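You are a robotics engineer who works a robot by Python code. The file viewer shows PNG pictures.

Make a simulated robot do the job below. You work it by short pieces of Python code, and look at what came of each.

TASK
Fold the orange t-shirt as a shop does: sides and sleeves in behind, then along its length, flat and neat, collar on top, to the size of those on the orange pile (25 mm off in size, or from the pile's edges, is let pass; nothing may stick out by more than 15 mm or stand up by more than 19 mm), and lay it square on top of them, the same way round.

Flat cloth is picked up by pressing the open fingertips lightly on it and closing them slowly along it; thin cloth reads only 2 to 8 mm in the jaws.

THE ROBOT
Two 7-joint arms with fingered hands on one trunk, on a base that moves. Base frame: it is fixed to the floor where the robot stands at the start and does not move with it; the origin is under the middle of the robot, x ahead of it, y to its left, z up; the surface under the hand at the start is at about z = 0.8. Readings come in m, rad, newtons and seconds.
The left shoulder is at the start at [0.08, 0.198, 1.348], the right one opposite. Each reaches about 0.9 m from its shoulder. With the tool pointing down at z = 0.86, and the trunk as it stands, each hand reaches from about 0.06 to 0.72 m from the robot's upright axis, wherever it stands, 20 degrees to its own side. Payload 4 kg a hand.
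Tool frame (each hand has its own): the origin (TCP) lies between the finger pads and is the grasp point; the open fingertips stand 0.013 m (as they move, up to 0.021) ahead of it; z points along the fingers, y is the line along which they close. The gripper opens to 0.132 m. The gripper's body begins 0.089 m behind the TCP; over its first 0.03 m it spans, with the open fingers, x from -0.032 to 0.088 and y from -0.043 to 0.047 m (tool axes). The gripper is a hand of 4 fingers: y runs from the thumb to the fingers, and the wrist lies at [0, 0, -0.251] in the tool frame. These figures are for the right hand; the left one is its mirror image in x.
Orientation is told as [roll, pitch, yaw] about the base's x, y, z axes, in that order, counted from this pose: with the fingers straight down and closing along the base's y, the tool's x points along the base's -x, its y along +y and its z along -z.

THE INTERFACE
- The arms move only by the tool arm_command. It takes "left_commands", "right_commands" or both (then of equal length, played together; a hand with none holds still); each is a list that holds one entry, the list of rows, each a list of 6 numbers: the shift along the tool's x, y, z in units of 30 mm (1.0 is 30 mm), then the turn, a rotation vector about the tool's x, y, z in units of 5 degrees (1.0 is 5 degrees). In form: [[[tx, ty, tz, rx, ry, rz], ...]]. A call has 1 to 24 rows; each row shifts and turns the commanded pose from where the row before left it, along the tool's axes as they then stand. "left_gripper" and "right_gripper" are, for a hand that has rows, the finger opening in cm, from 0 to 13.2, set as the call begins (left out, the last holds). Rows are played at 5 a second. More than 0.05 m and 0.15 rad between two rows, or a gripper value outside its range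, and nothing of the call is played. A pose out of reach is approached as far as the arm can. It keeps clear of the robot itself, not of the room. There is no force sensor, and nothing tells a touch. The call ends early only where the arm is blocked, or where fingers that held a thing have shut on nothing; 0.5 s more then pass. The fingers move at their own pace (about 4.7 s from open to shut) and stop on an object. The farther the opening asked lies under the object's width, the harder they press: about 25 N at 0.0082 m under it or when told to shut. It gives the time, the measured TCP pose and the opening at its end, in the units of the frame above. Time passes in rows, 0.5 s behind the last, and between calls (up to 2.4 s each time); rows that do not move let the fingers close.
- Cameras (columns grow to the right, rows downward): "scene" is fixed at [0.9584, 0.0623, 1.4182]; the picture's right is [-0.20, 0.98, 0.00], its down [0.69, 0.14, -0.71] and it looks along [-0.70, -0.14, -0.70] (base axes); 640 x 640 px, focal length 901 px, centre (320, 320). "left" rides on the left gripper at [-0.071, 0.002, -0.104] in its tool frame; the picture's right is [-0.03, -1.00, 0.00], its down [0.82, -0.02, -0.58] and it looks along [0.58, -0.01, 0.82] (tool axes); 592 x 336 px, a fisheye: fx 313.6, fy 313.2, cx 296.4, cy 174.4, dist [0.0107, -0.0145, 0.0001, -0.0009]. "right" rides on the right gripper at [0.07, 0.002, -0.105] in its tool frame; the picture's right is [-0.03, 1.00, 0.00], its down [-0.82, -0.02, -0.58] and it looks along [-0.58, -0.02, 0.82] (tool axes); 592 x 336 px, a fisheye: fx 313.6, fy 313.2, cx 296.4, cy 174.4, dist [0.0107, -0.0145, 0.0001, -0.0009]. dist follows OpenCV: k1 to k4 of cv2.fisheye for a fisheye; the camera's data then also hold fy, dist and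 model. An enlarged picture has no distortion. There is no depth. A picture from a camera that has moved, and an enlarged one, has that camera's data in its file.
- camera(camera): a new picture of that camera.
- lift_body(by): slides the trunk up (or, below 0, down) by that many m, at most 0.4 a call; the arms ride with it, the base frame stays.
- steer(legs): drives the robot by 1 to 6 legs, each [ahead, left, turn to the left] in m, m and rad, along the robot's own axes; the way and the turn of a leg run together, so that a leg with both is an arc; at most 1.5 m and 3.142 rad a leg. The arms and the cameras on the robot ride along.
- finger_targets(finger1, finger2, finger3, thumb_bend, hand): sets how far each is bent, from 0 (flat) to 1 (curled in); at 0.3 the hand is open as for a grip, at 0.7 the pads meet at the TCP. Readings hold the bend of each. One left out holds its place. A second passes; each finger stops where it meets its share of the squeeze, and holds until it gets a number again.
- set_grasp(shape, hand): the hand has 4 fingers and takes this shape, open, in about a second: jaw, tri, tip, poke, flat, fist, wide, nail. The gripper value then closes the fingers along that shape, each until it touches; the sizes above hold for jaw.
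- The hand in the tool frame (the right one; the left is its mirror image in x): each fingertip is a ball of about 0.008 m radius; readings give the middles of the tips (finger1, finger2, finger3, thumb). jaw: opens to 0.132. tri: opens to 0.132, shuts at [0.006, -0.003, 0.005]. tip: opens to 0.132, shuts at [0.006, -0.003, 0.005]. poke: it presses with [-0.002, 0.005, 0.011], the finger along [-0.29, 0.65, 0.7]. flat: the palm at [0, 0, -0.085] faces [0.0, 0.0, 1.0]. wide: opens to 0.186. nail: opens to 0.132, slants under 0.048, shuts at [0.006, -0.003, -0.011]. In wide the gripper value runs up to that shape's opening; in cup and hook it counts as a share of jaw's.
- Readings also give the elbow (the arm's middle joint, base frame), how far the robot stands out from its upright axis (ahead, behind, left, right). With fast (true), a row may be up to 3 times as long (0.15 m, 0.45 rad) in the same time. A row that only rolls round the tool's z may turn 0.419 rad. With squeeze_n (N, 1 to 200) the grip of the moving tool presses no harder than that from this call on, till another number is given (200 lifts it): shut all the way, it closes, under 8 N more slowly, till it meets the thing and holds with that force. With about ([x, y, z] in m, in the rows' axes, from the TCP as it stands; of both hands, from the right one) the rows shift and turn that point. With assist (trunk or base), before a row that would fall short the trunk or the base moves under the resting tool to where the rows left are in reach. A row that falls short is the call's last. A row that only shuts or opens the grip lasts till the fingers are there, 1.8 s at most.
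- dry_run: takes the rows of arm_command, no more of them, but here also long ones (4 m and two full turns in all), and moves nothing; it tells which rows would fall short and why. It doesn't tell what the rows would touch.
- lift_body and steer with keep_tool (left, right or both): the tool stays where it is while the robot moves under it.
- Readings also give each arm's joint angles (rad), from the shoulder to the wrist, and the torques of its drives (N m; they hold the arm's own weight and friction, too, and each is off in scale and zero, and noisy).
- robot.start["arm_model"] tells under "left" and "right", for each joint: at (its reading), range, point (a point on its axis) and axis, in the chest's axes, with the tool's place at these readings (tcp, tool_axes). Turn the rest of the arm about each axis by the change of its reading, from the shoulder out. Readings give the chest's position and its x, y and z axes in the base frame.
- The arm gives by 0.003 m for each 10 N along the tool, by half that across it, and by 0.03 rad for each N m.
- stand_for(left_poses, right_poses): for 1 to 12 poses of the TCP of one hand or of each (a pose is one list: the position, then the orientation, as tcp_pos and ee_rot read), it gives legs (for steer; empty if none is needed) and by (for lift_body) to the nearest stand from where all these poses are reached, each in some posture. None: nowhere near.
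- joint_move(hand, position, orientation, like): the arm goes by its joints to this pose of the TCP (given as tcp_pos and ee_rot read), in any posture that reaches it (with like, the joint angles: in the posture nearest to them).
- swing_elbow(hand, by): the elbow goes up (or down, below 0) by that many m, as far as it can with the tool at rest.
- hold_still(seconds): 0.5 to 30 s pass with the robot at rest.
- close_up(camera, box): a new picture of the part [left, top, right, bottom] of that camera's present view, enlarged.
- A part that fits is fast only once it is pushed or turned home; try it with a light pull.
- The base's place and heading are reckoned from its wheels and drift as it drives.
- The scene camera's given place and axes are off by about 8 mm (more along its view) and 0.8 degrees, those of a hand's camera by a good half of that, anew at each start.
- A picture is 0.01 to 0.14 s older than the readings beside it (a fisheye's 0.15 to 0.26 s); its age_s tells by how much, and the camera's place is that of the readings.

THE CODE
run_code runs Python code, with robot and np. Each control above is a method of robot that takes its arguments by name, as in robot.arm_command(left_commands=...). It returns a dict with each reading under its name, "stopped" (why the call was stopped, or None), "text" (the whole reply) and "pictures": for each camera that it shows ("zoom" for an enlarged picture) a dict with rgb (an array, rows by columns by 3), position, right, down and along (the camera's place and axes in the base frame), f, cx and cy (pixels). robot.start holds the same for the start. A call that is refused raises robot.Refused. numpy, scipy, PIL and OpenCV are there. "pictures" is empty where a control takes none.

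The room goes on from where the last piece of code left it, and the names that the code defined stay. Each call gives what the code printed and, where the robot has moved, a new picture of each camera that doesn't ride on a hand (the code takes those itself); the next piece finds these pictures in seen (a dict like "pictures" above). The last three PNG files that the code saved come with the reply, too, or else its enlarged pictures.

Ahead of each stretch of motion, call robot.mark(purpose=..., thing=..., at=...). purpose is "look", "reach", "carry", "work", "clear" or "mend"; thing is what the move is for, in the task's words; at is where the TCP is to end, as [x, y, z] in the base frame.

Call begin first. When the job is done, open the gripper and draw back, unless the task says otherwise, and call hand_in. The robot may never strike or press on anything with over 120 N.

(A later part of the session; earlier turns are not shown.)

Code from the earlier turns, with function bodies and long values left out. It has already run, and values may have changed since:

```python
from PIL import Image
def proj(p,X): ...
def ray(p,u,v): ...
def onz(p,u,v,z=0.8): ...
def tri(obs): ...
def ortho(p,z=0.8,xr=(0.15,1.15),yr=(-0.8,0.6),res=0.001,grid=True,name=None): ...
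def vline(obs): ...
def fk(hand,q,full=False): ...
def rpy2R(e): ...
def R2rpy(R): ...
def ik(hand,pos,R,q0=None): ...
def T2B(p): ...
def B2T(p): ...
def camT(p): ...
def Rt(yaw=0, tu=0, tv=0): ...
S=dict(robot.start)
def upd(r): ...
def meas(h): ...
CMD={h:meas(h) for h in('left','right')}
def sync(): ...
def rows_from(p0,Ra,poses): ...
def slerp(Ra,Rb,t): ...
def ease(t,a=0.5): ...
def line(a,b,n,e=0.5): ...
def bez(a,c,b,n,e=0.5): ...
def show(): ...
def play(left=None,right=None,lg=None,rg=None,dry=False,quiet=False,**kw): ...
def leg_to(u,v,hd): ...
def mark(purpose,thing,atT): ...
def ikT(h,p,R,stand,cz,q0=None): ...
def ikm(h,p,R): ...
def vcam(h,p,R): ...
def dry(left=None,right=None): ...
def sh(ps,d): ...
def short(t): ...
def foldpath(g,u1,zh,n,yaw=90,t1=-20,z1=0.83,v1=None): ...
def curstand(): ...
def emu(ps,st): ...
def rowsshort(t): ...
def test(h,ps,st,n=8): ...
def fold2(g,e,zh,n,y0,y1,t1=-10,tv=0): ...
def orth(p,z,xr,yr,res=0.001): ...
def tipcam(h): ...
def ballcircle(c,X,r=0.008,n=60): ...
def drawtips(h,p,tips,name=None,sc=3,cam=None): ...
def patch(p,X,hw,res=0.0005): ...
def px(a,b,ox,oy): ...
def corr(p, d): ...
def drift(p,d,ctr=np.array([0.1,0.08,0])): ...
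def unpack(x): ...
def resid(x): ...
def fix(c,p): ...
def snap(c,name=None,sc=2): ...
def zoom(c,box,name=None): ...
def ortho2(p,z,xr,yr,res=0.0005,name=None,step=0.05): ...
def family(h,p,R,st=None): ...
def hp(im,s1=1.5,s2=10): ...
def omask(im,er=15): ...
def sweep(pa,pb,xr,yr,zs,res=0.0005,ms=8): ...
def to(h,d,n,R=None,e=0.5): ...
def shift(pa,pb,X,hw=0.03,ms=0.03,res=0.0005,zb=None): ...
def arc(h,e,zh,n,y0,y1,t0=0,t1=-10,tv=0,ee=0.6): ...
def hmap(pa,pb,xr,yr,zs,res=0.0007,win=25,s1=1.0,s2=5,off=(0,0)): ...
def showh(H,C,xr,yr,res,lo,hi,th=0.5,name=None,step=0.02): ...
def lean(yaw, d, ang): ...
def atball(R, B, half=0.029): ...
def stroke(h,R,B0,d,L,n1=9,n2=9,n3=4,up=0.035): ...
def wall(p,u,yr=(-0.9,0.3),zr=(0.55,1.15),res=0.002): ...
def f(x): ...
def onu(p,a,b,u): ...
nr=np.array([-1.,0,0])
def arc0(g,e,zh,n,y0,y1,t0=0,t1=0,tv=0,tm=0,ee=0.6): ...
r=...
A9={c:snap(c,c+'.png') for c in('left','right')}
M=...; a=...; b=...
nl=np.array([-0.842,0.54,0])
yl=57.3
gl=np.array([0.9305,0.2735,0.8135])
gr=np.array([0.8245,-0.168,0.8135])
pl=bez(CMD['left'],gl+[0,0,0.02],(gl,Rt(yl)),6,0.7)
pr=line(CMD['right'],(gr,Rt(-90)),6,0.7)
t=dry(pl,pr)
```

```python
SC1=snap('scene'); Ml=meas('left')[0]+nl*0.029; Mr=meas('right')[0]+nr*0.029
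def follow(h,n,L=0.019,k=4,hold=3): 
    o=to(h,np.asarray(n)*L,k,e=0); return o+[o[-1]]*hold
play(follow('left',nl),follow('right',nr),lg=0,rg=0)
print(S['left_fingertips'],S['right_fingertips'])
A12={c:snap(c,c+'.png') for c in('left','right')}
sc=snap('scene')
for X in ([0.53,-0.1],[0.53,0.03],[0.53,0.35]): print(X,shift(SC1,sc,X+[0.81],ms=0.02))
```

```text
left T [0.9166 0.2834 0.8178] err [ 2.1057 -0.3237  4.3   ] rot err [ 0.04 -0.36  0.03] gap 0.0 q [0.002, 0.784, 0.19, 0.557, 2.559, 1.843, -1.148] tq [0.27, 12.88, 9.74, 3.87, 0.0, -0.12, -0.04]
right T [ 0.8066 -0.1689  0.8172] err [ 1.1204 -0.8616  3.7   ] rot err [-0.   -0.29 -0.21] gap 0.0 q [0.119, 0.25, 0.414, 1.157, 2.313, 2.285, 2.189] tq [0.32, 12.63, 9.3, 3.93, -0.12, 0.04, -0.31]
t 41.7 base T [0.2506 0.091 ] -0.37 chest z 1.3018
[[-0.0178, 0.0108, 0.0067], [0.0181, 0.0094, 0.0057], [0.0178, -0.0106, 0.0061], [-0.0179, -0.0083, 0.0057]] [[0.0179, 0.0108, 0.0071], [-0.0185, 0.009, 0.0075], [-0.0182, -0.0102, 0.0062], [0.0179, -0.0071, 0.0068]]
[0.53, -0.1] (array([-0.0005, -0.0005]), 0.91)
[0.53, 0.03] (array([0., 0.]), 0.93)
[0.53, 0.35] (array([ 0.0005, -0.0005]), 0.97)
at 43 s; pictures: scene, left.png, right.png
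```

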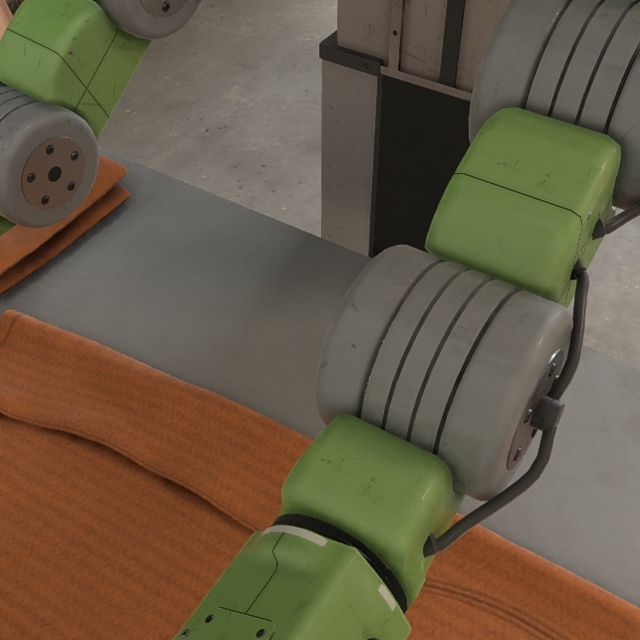

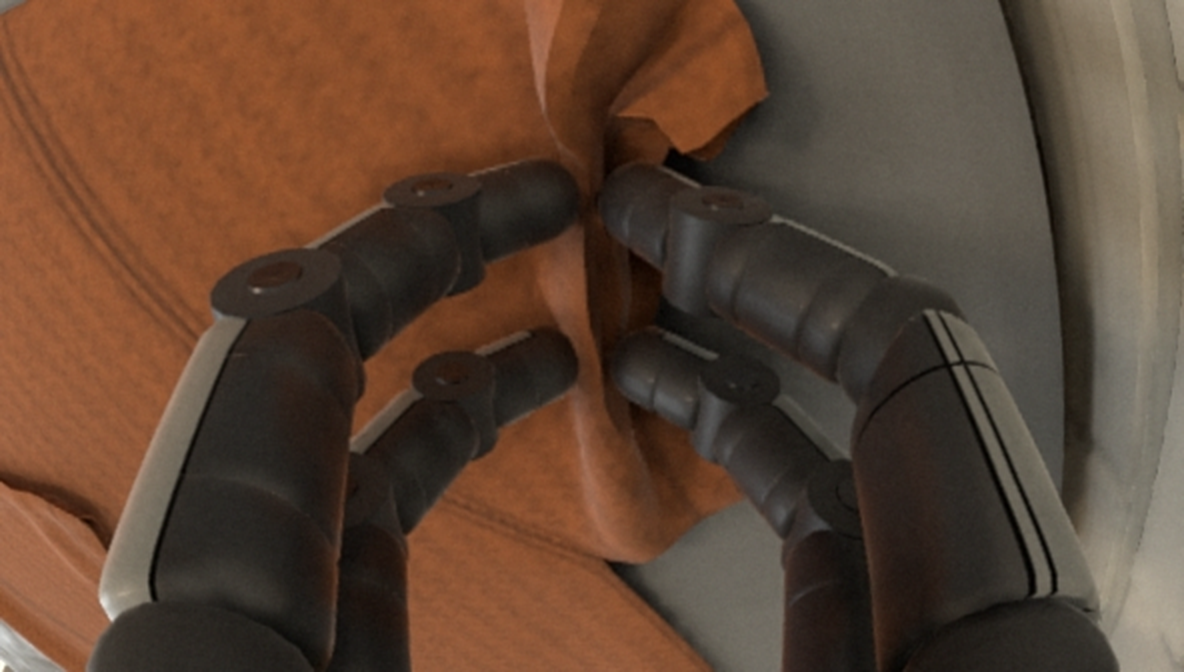

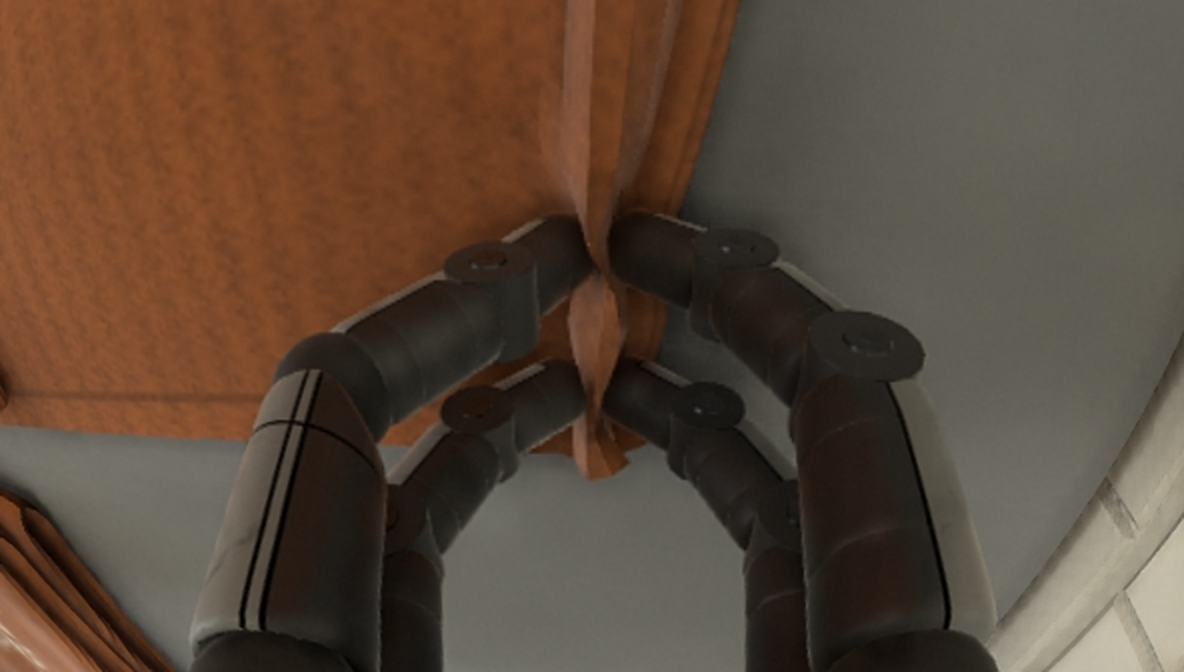

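```python
CMD['left']=(CMD['left'][0],CMD['left'][1])
el=[0.592,0.284,0.837]; er=[0.710,-0.167,0.830]
pl=arc0(CMD['left'][0],el,0.138,22,57.3,122.7,0,0,10,10); pr=arc0(CMD['right'][0],er,0.040,22,-90,-90,0,0)
t=dry(pl,pr); print(t)
if 'every row' in t:
    mark('work','orange t-shirt, fold far side and sleeve in',el)
    play(pl,pr)
    A13={c:snap(c,c+'.png') for c in('left','right')}
    a=ortho2(A13['left'],0.81,(0.42,0.85),(-0.05,0.5),res=0.0007); b=ortho2(A13['right'],0.81,(0.42,0.85),(-0.3,-0.05),res=0.0007)
    M=Image.new('RGB',(a.size[0]+b.size[0],a.size[1])); M.paste(a,(0,0)); M.paste(b,(a.size[0],0)); M.save('o2.png')
```

```text
every row is in reach
left T [0.5919 0.2842 0.8358] err [-0.113  0.155 -1.2  ] rot err [ 0.03  0.16 -0.11] gap 0.0 q [-0.002, -0.529, 0.621, 1.911, 2.016, 2.672, -0.548] tq [0.34, 2.62, 8.8, 5.96, -0.17, 0.05, -0.01]
right T [ 0.7104 -0.1677  0.8299] err [ 0.4061 -0.7136 -0.1   ] rot err [-0.11  0.   -0.32] gap 0.0 q [0.147, -0.145, 0.632, 1.456, 2.135, 2.527, 1.986] tq [0.09, 10.36, 11.34, 5.53, -0.08, 0.08, -0.29]
t 47.4 base T [0.2507 0.0911] -0.37 chest z 1.3017
at 48 s; pictures: scene, left.png, right.png, o2.png
```

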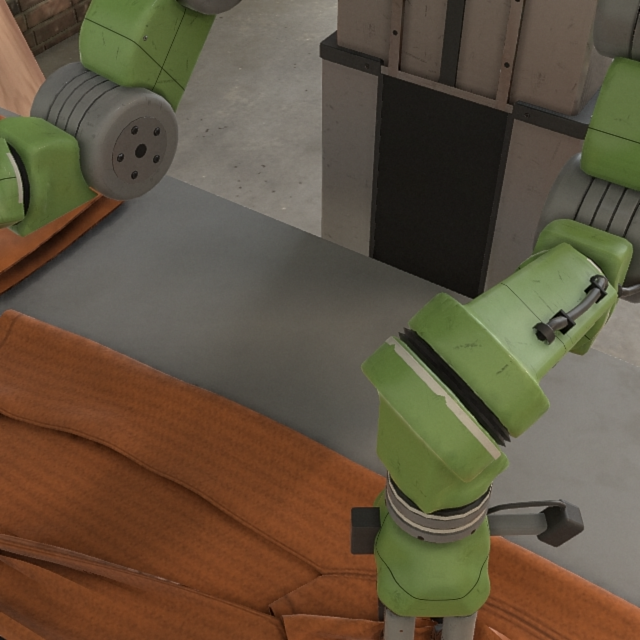

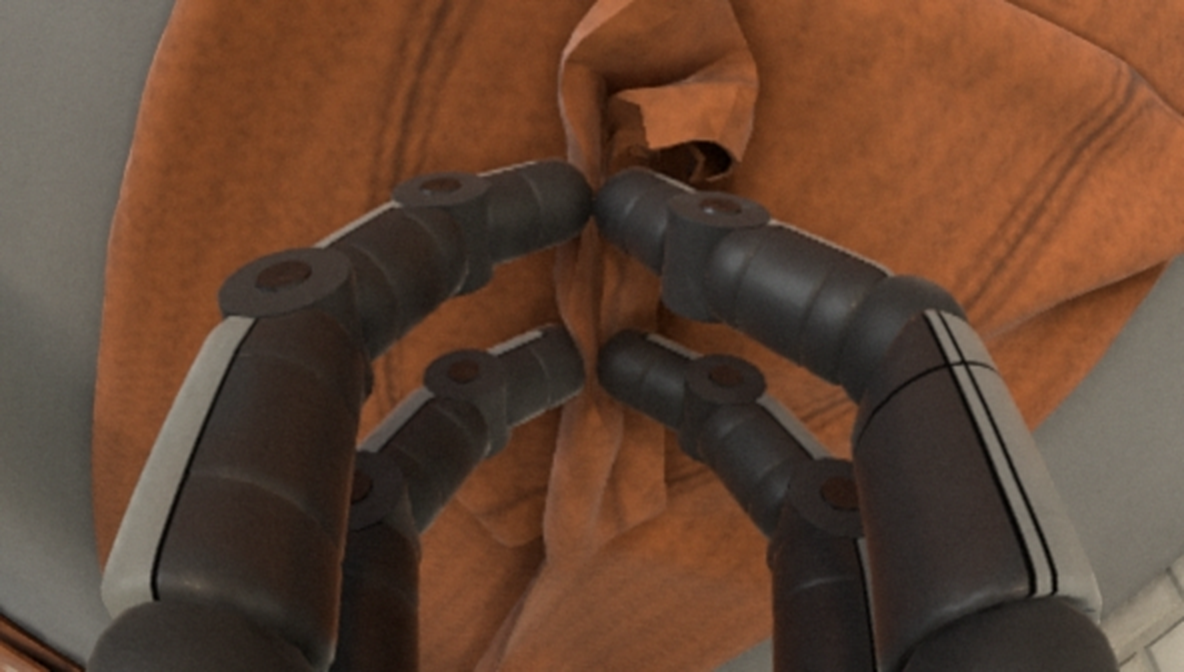

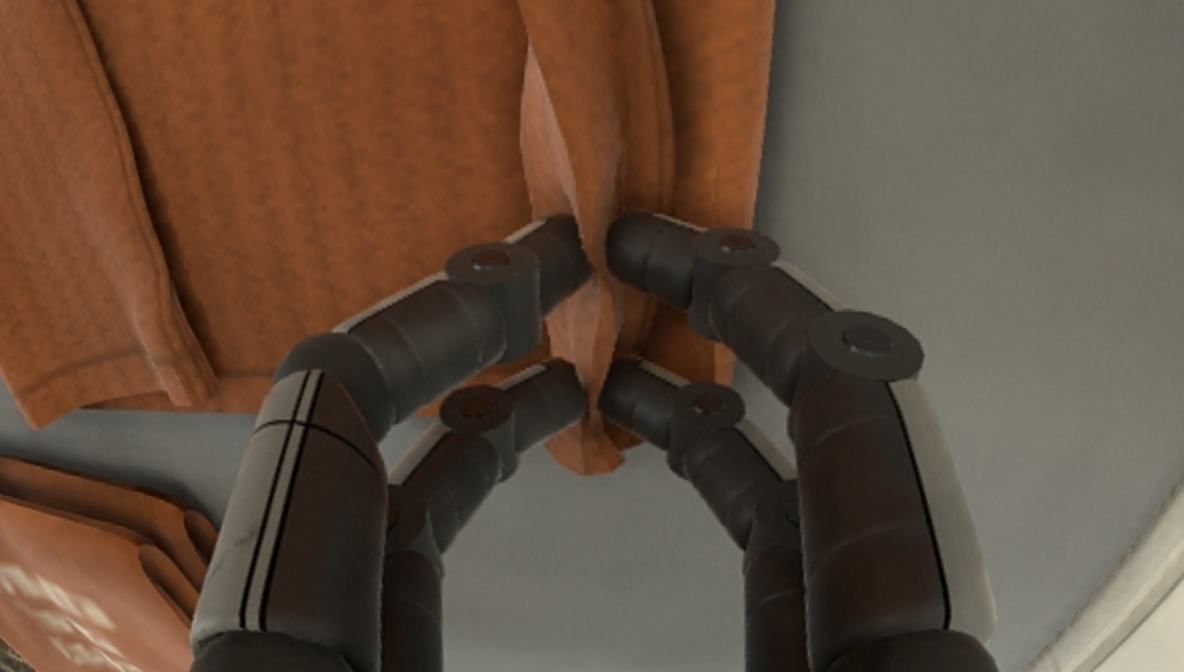

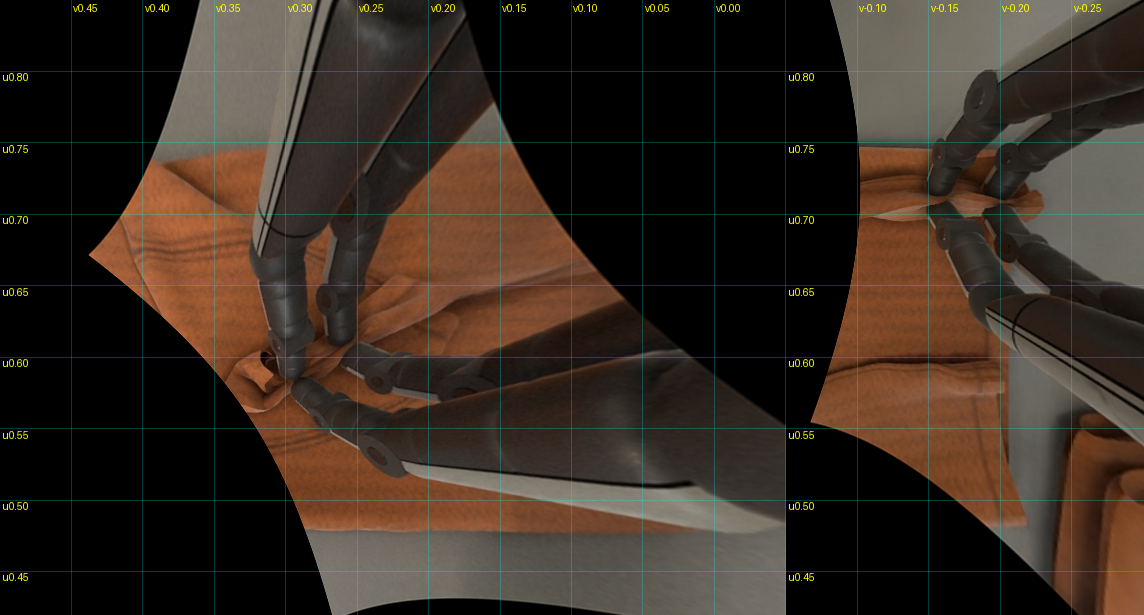

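```python
play(to('left',[0.005,0.009,0],3),to('right',[0.014,0,0],3),quiet=True)
dl=np.array([-0.842,-0.54,0]); dr_=np.array([-1.,0,0])
RL=lean(122.7,dl,20); RR=lean(-90,dr_,22)
Bl=CMD['left'][0]-dl*0.036; Bl[2]=0.842; Br=CMD['right'][0]-dr_*0.03; Br[2]=0.838
pl=bez(CMD['left'],CMD['left'][0]+[0,0,0.012],atball(RL,Bl),7,0.5); pr=bez(CMD['right'],CMD['right'][0]+[0,0,0.012],atball(RR,Br),7,0.5)
t=dry(pl,pr); print(t)
if 'every row' in t:
    mark('clear','orange t-shirt',pl[-1][0])
    play(pl,pr,lg=4.2,rg=4.2)
    A14={c:snap(c,c+'.png') for c in('left','right')}
    a=ortho2(A14['left'],0.815,(0.42,0.85),(-0.05,0.5),res=0.0007); b=ortho2(A14['right'],0.815,(0.42,0.85),(-0.3,-0.05),res=0.0007)
    M=Image.new('RGB',(a.size[0]+b.size[0],a.size[1])); M.paste(a,(0,0)); M.paste(b,(a.size[0],0)); M.save('o2.png')
    print(Bl,Br)
```

```text
every row is in reach
left T [0.6058 0.2989 0.8554] err [-0.0539  0.211  -1.217 ] rot err [-0.07  0.09 -0.28] gap 0.042 q [0.175, -0.641, 1.41, 0.974, 1.986, 2.873, -0.859] tq [0.03, 5.99, 12.34, 6.16, 0.18, 0.23, 0.03]
right T [ 0.7284 -0.1676  0.8547] err [-0.6117 -0.6029  1.2005] rot err [-0.11  0.12 -0.09] gap 0.0428 q [0.112, 0.126, 0.983, 0.557, 1.848, 2.803, 1.77] tq [-0.28, 16.29, 12.73, 5.1, -0.07, 0.19, -0.27]
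t 50.5 base T [0.2507 0.0911] -0.37 chest z 1.305
[0.6273 0.3124 0.842 ] [ 0.754 -0.167  0.838]
at 51 s; pictures: scene, left.png, right.png, o2.png
```

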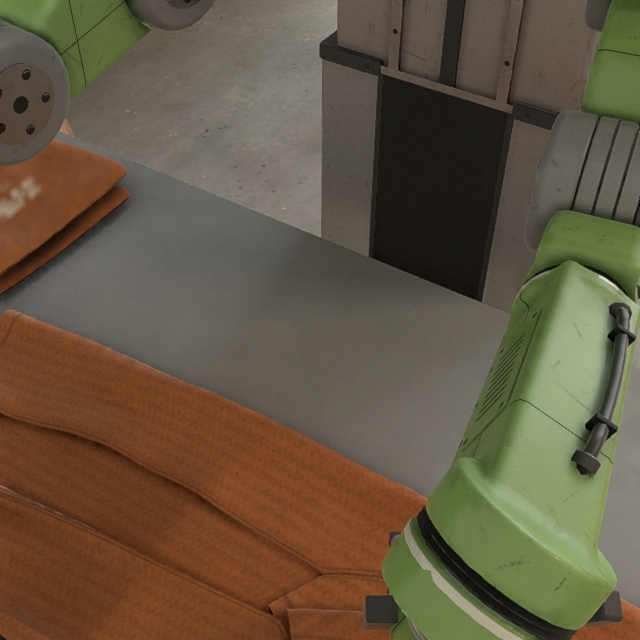

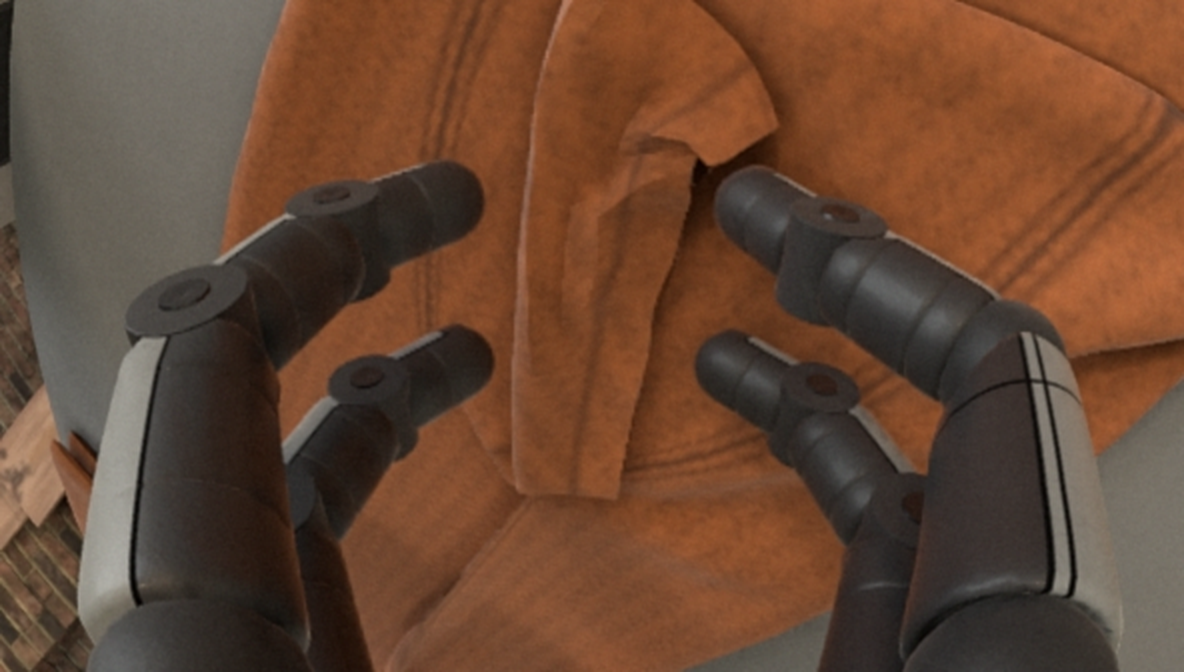

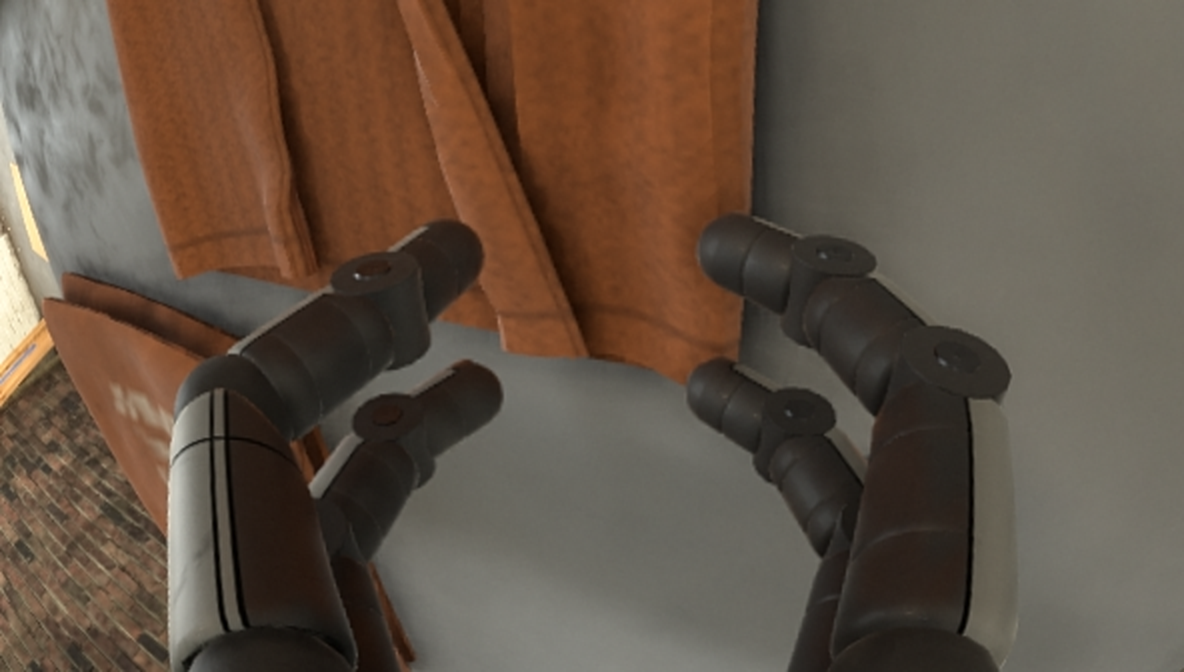

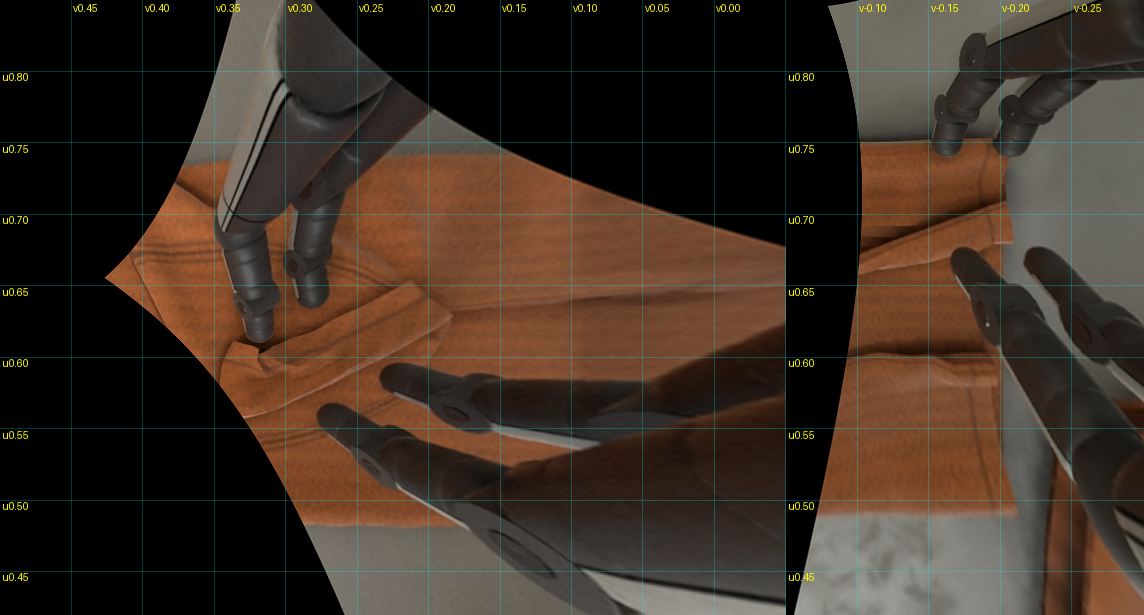

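```python
def stroke2(h,R,B0,d,L,n1=5,n2=11,n3=5,up=0.05,fw=0.02):
    B0=np.asarray(B0,float); a=atball(R,B0); b=atball(R,B0+d*L); c=atball(R,B0+d*(L+fw)+[0,0,up])
    return bez(CMD[h],np.r_[a[0][:2]-d[:2]*0.004,CMD[h][0][2]],a,n1,0.5)+line(a,b,n2,0.1)+bez(b,b[0]+d*fw*0.7,c,n3,0.3)
pl=stroke2('left',RL,[0.633,0.314,0.8195],dl,0.105,up=0.03,fw=0.01); pr=stroke2('right',RR,[0.722,-0.178,0.8170],dr_,0.072,up=0.03,fw=0.01)
t=dry(pl,pr); print(t)
```

```text
left hand would fall short: row 9, 10, 11, 12, 13, 14, 15, 16, 18, 19, 20, 21 (row 9: the arm would meet the robot's body; short by 0.01 m and 0.0 rad; another posture of the arm reaches the last pose; with assist the robot looks for a place from which the rows are in reach)
at 51 s; pictures: scene
```

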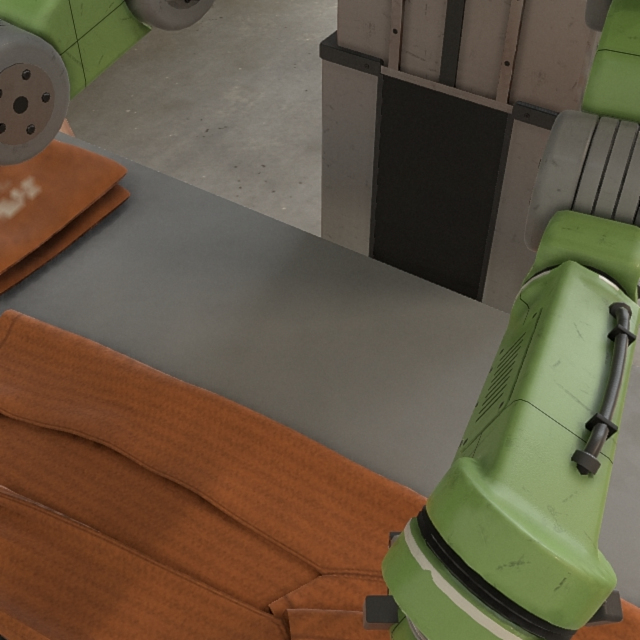

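```python
def stroke3(h,R,B0,d,L,half,n1=5,n2=11,n3=5,up=0.03,fw=0.01):
    B0=np.asarray(B0,float); a=atball(R,B0,half); b=atball(R,B0+d*L,half); c=atball(R,B0+d*(L+fw)+[0,0,up],half)
    return bez(CMD[h],np.r_[a[0][:2]-d[:2]*0.004,CMD[h][0][2]],a,n1,0.5)+line(a,b,n2,0.1)+bez(b,b[0]+d*fw*0.7,c,n3,0.3)
for yw,an,half in((112,18,0.034),(105,18,0.034),(100,18,0.034),(105,15,0.039),(95,18,0.034)):
    dd=np.array([-np.cos(np.radians(yw-90)),-np.sin(np.radians(yw-90)),0])
    print(yw,an,rowsshort(dry(left=stroke3('left',lean(yw,dd,an),[0.634,0.312,0.8195],dl,0.105,half,n1=6,up=0.025))))
```

```text
112 18 ok
105 18 ok
100 18 ok
105 15 ok
95 18 ok
at 51 s; pictures: scene
```

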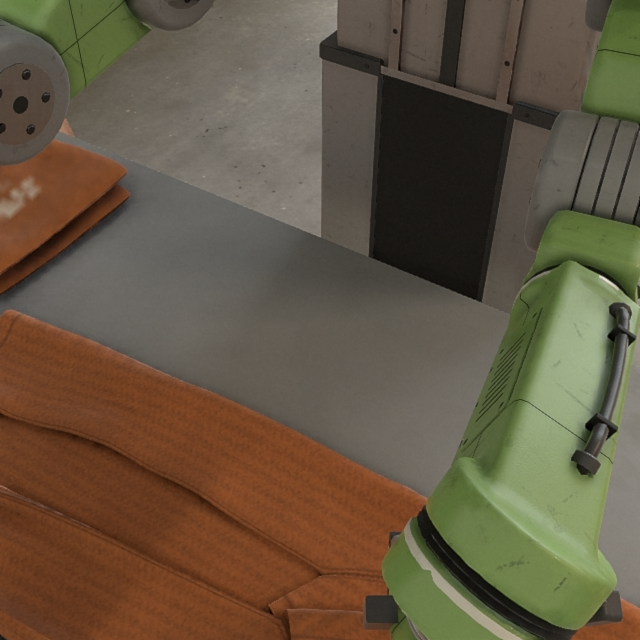

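```python
yw=103; dd=np.array([-np.cos(np.radians(yw-90)),-np.sin(np.radians(yw-90)),0])
pl=stroke3('left',lean(yw,dd,18),[0.634,0.313,0.8195],dl,0.105,0.034,n1=6,up=0.025); pr=stroke3('right',RR,[0.722,-0.178,0.8170],dr_,0.072,0.029,n1=6,up=0.04)
t=dry(pl,pr); print(t)
if 'every row' in t:
    mark('work','orange t-shirt, smooth the far side and sleeve flat',pl[-6][0])
    play(pl,pr,lg=5.2)
    A15={c:snap(c,c+'.png') for c in('left','right')}
    a=ortho2(A15['left'],0.812,(0.42,0.85),(-0.05,0.5),res=0.0007); b=ortho2(A15['right'],0.812,(0.42,0.85),(-0.3,-0.05),res=0.0007)
    M=Image.new('RGB',(a.size[0]+b.size[0],a.size[1])); M.paste(a,(0,0)); M.paste(b,(a.size[0],0)); M.save('o2.png')
```

```text
every row is in reach
left T [0.5064 0.2437 0.8589] err [-0.7869 -0.229  -0.8619] rot err [ 0.06  0.24 -0.01] gap 0.0516 q [-0.096, -1.077, 1.433, 1.389, 2.016, 2.798, -0.873] tq [-0.47, 1.28, 10.36, 5.91, 0.02, 0.29, 0.04]
right T [ 0.6145 -0.1789  0.8729] err [-0.5068 -0.9272  0.4005] rot err [-0.11 -0.11 -0.09] gap 0.0428 q [0.176, -0.538, 1.574, 0.653, 1.751, 2.88, 1.623] tq [-0.05, 9.32, 12.87, 5.13, -0.1, 0.12, -0.31]
t 55.5 base T [0.2507 0.0911] -0.37 chest z 1.3047
at 55 s; pictures: scene, left.png, right.png, o2.png
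```

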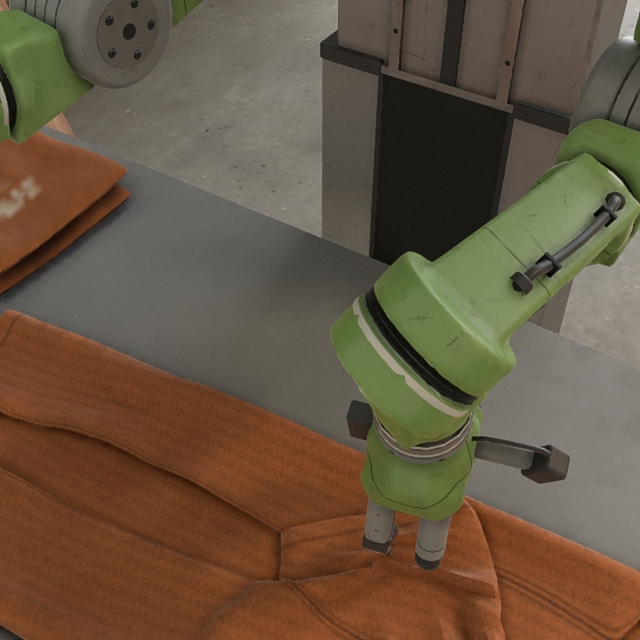

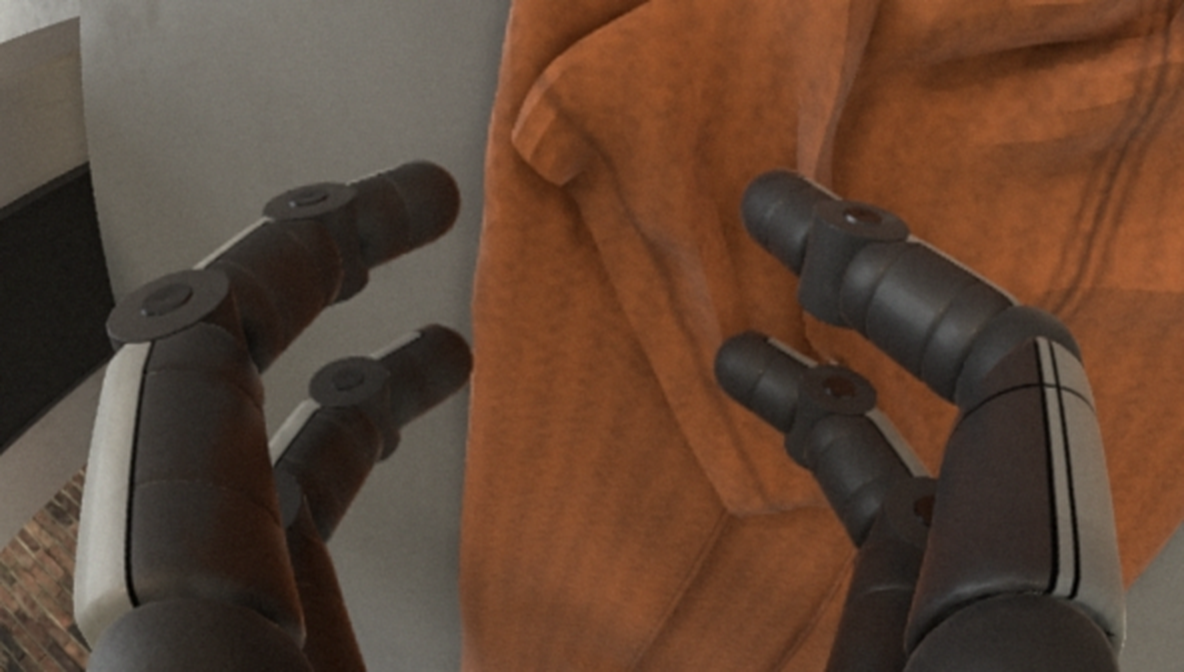

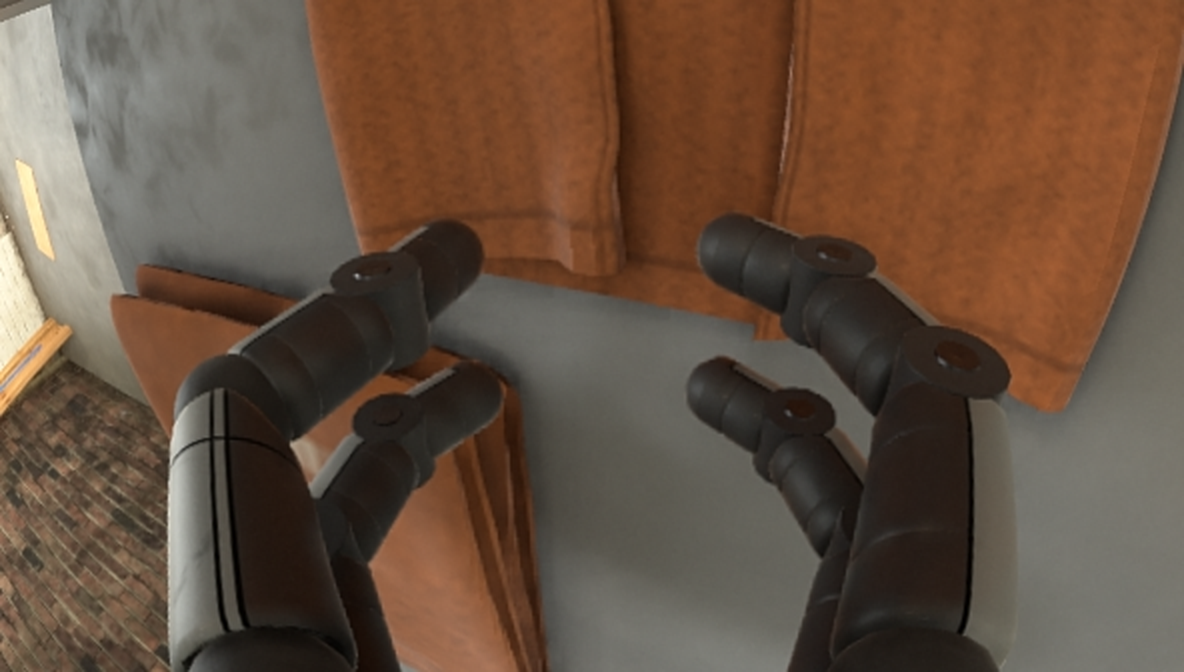

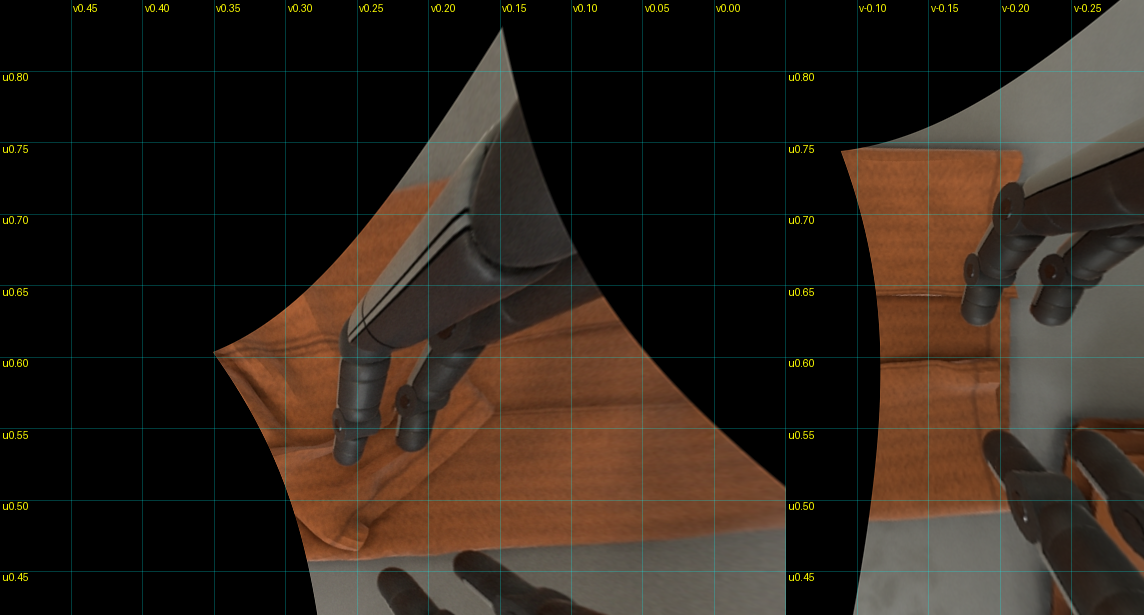

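```python
sc=snap('scene'); z1=zoom('scene',[200,200,640,640],'z1.png')
ortho2(sc,0.812,(0.35,0.75),(-0.3,0.5),res=0.0007,name='o.png')
for X in ([0.53,-0.1],[0.53,0.03],[0.5,0.37]): print(X,shift(SC1,sc,X+[0.81],hw=0.02,ms=0.04))
```

```text
[0.53, -0.1] (array([-0.001, -0.001]), 0.89)
[0.53, 0.03] (array([-0.004, -0.005]), 0.78)
[0.5, 0.37] (array([-0.0265, -0.0205]), 0.76)
at 55 s; pictures: z1.png, o.png
```

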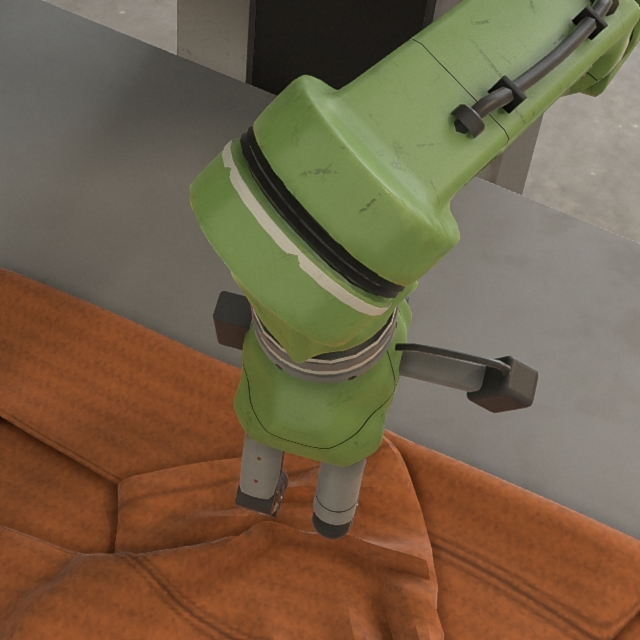

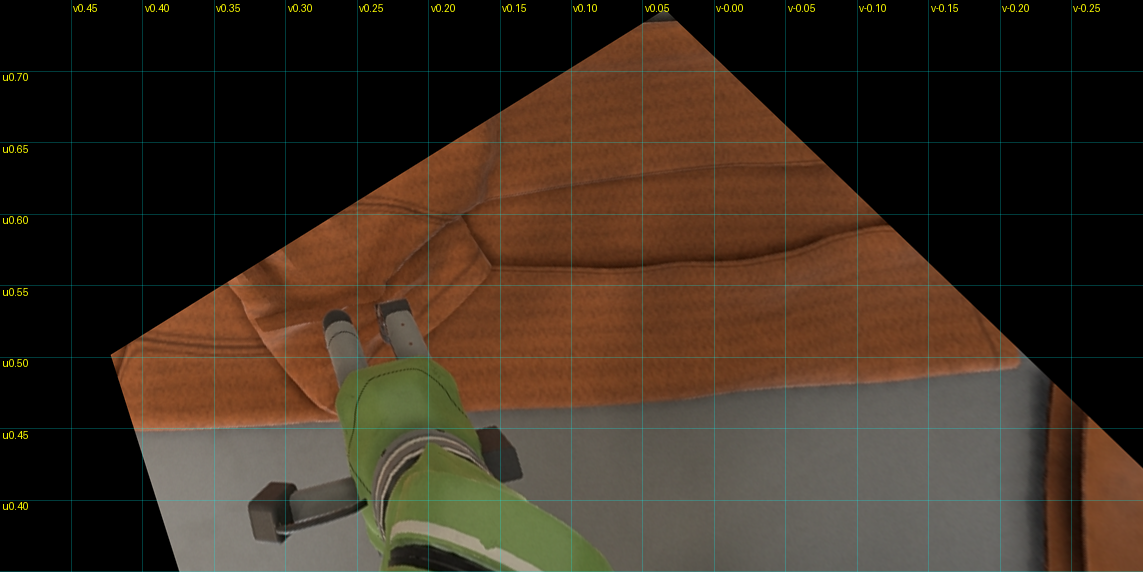

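```python
Lp=(np.array([0.70,0.31,1.0]),Rt(0,20))
pl=bez(CMD['left'],[0.62,0.27,0.92],Lp,16,0.3)
t=dry(pl); print(t)
if 'every row' in t:
    mark('look','orange t-shirt, collar end',Lp[0])
    play(pl,lg=13.2)
    A16={c:snap(c,c+'.png') for c in('left',)}
    ortho2(A16['left'],0.81,(0.38,0.85),(-0.15,0.58),res=0.0006,name='o2.png')
```

```text
every row is in reach
left T [0.7002 0.3095 0.999 ] err [ 0.1926 -0.4876 -1.    ] rot err [ 0.    0.   -0.31] gap 0.132 q [0.091, -0.836, 1.567, 1.475, 2.293, 2.356, -2.525] tq [0.11, 3.74, 11.86, 6.19, 0.13, -0.21, 0.03]
right T [ 0.6148 -0.1788  0.8726] err [-0.2253 -0.8236  0.1005] rot err [-0.11  0.   -0.09] gap 0.0428 q [0.176, -0.562, 1.672, 0.553, 1.838, 2.786, 1.712] tq [0.17, 8.76, 13.32, 5.15, -0.06, 0.13, -0.29]
t 59.0 base T [0.2507 0.0911] -0.37 chest z 1.2977
at 59 s; pictures: scene, left.png, o2.png
```

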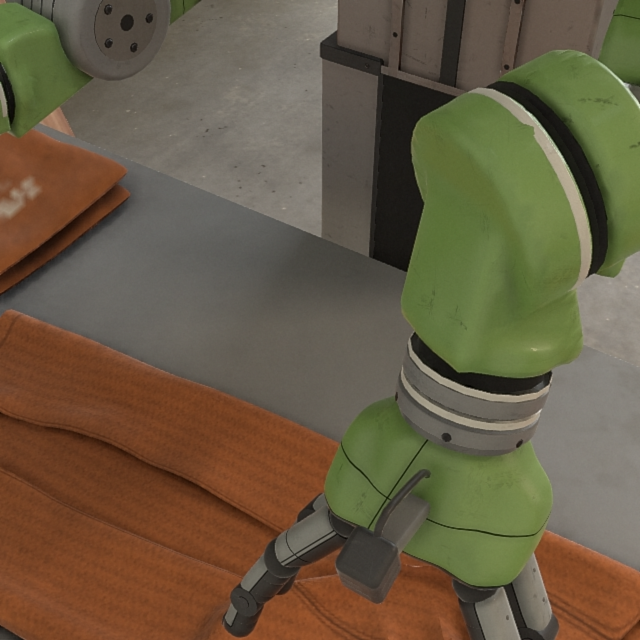

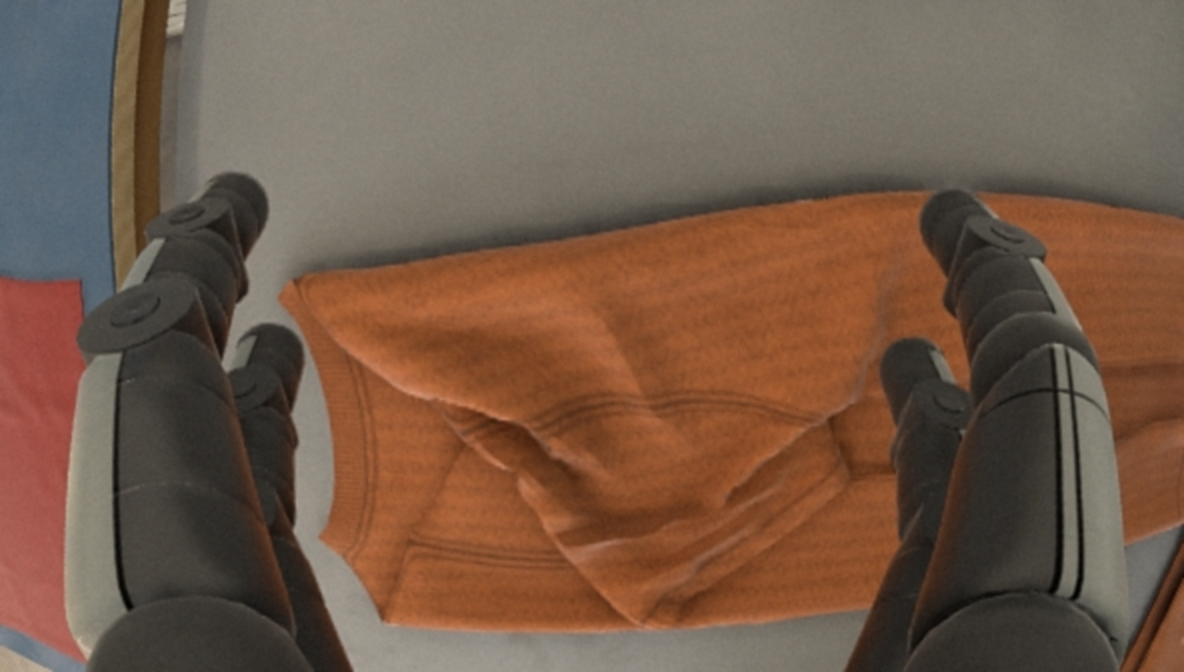

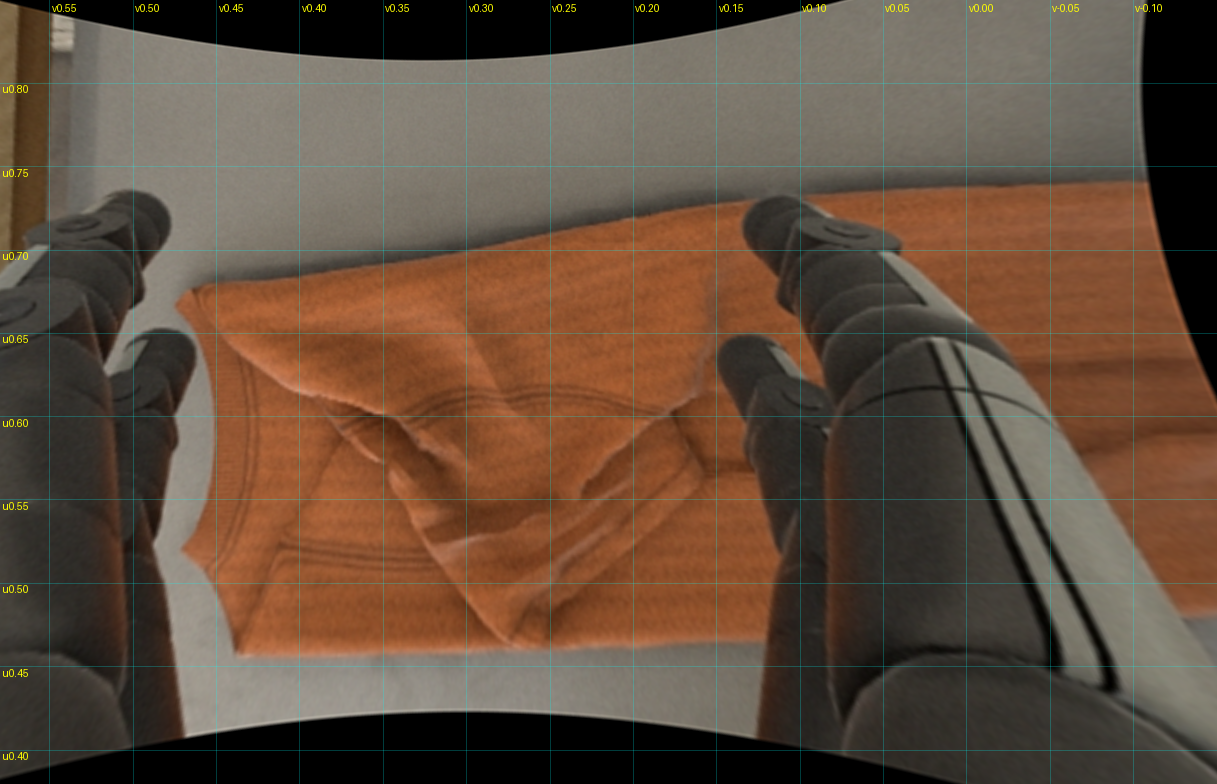

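```python
z16=zoom('left',[130,80,450,330],'z2.png'); print(z16['rgb'].shape)
xr=(0.44,0.74); yr=(0.12,0.48); zs=np.arange(0.798,0.85,0.001)
H,C=hmap(z16,z1,xr,yr,zs,res=0.0005,win=22)
H2,C2=hmap(z16,A15['left'],xr,yr,zs,res=0.0005,win=22)
a=showh(H,C,xr,yr,0.0005,0.8,0.84,0.5,step=0.015); b=showh(H2,C2,xr,yr,0.0005,0.8,0.84,0.5,step=0.015)
M=Image.new('RGB',(a.size[0]*2,a.size[1])); M.paste(a,(0,0)); M.paste(b,(a.size[0],0)); M.save('h1.png')
ortho2(z16,0.818,xr,yr,res=0.0004,name='o2.png')
```

```text
(592, 592, 3)
at 59 s; pictures: z2.png, h1.png, o2.png
```

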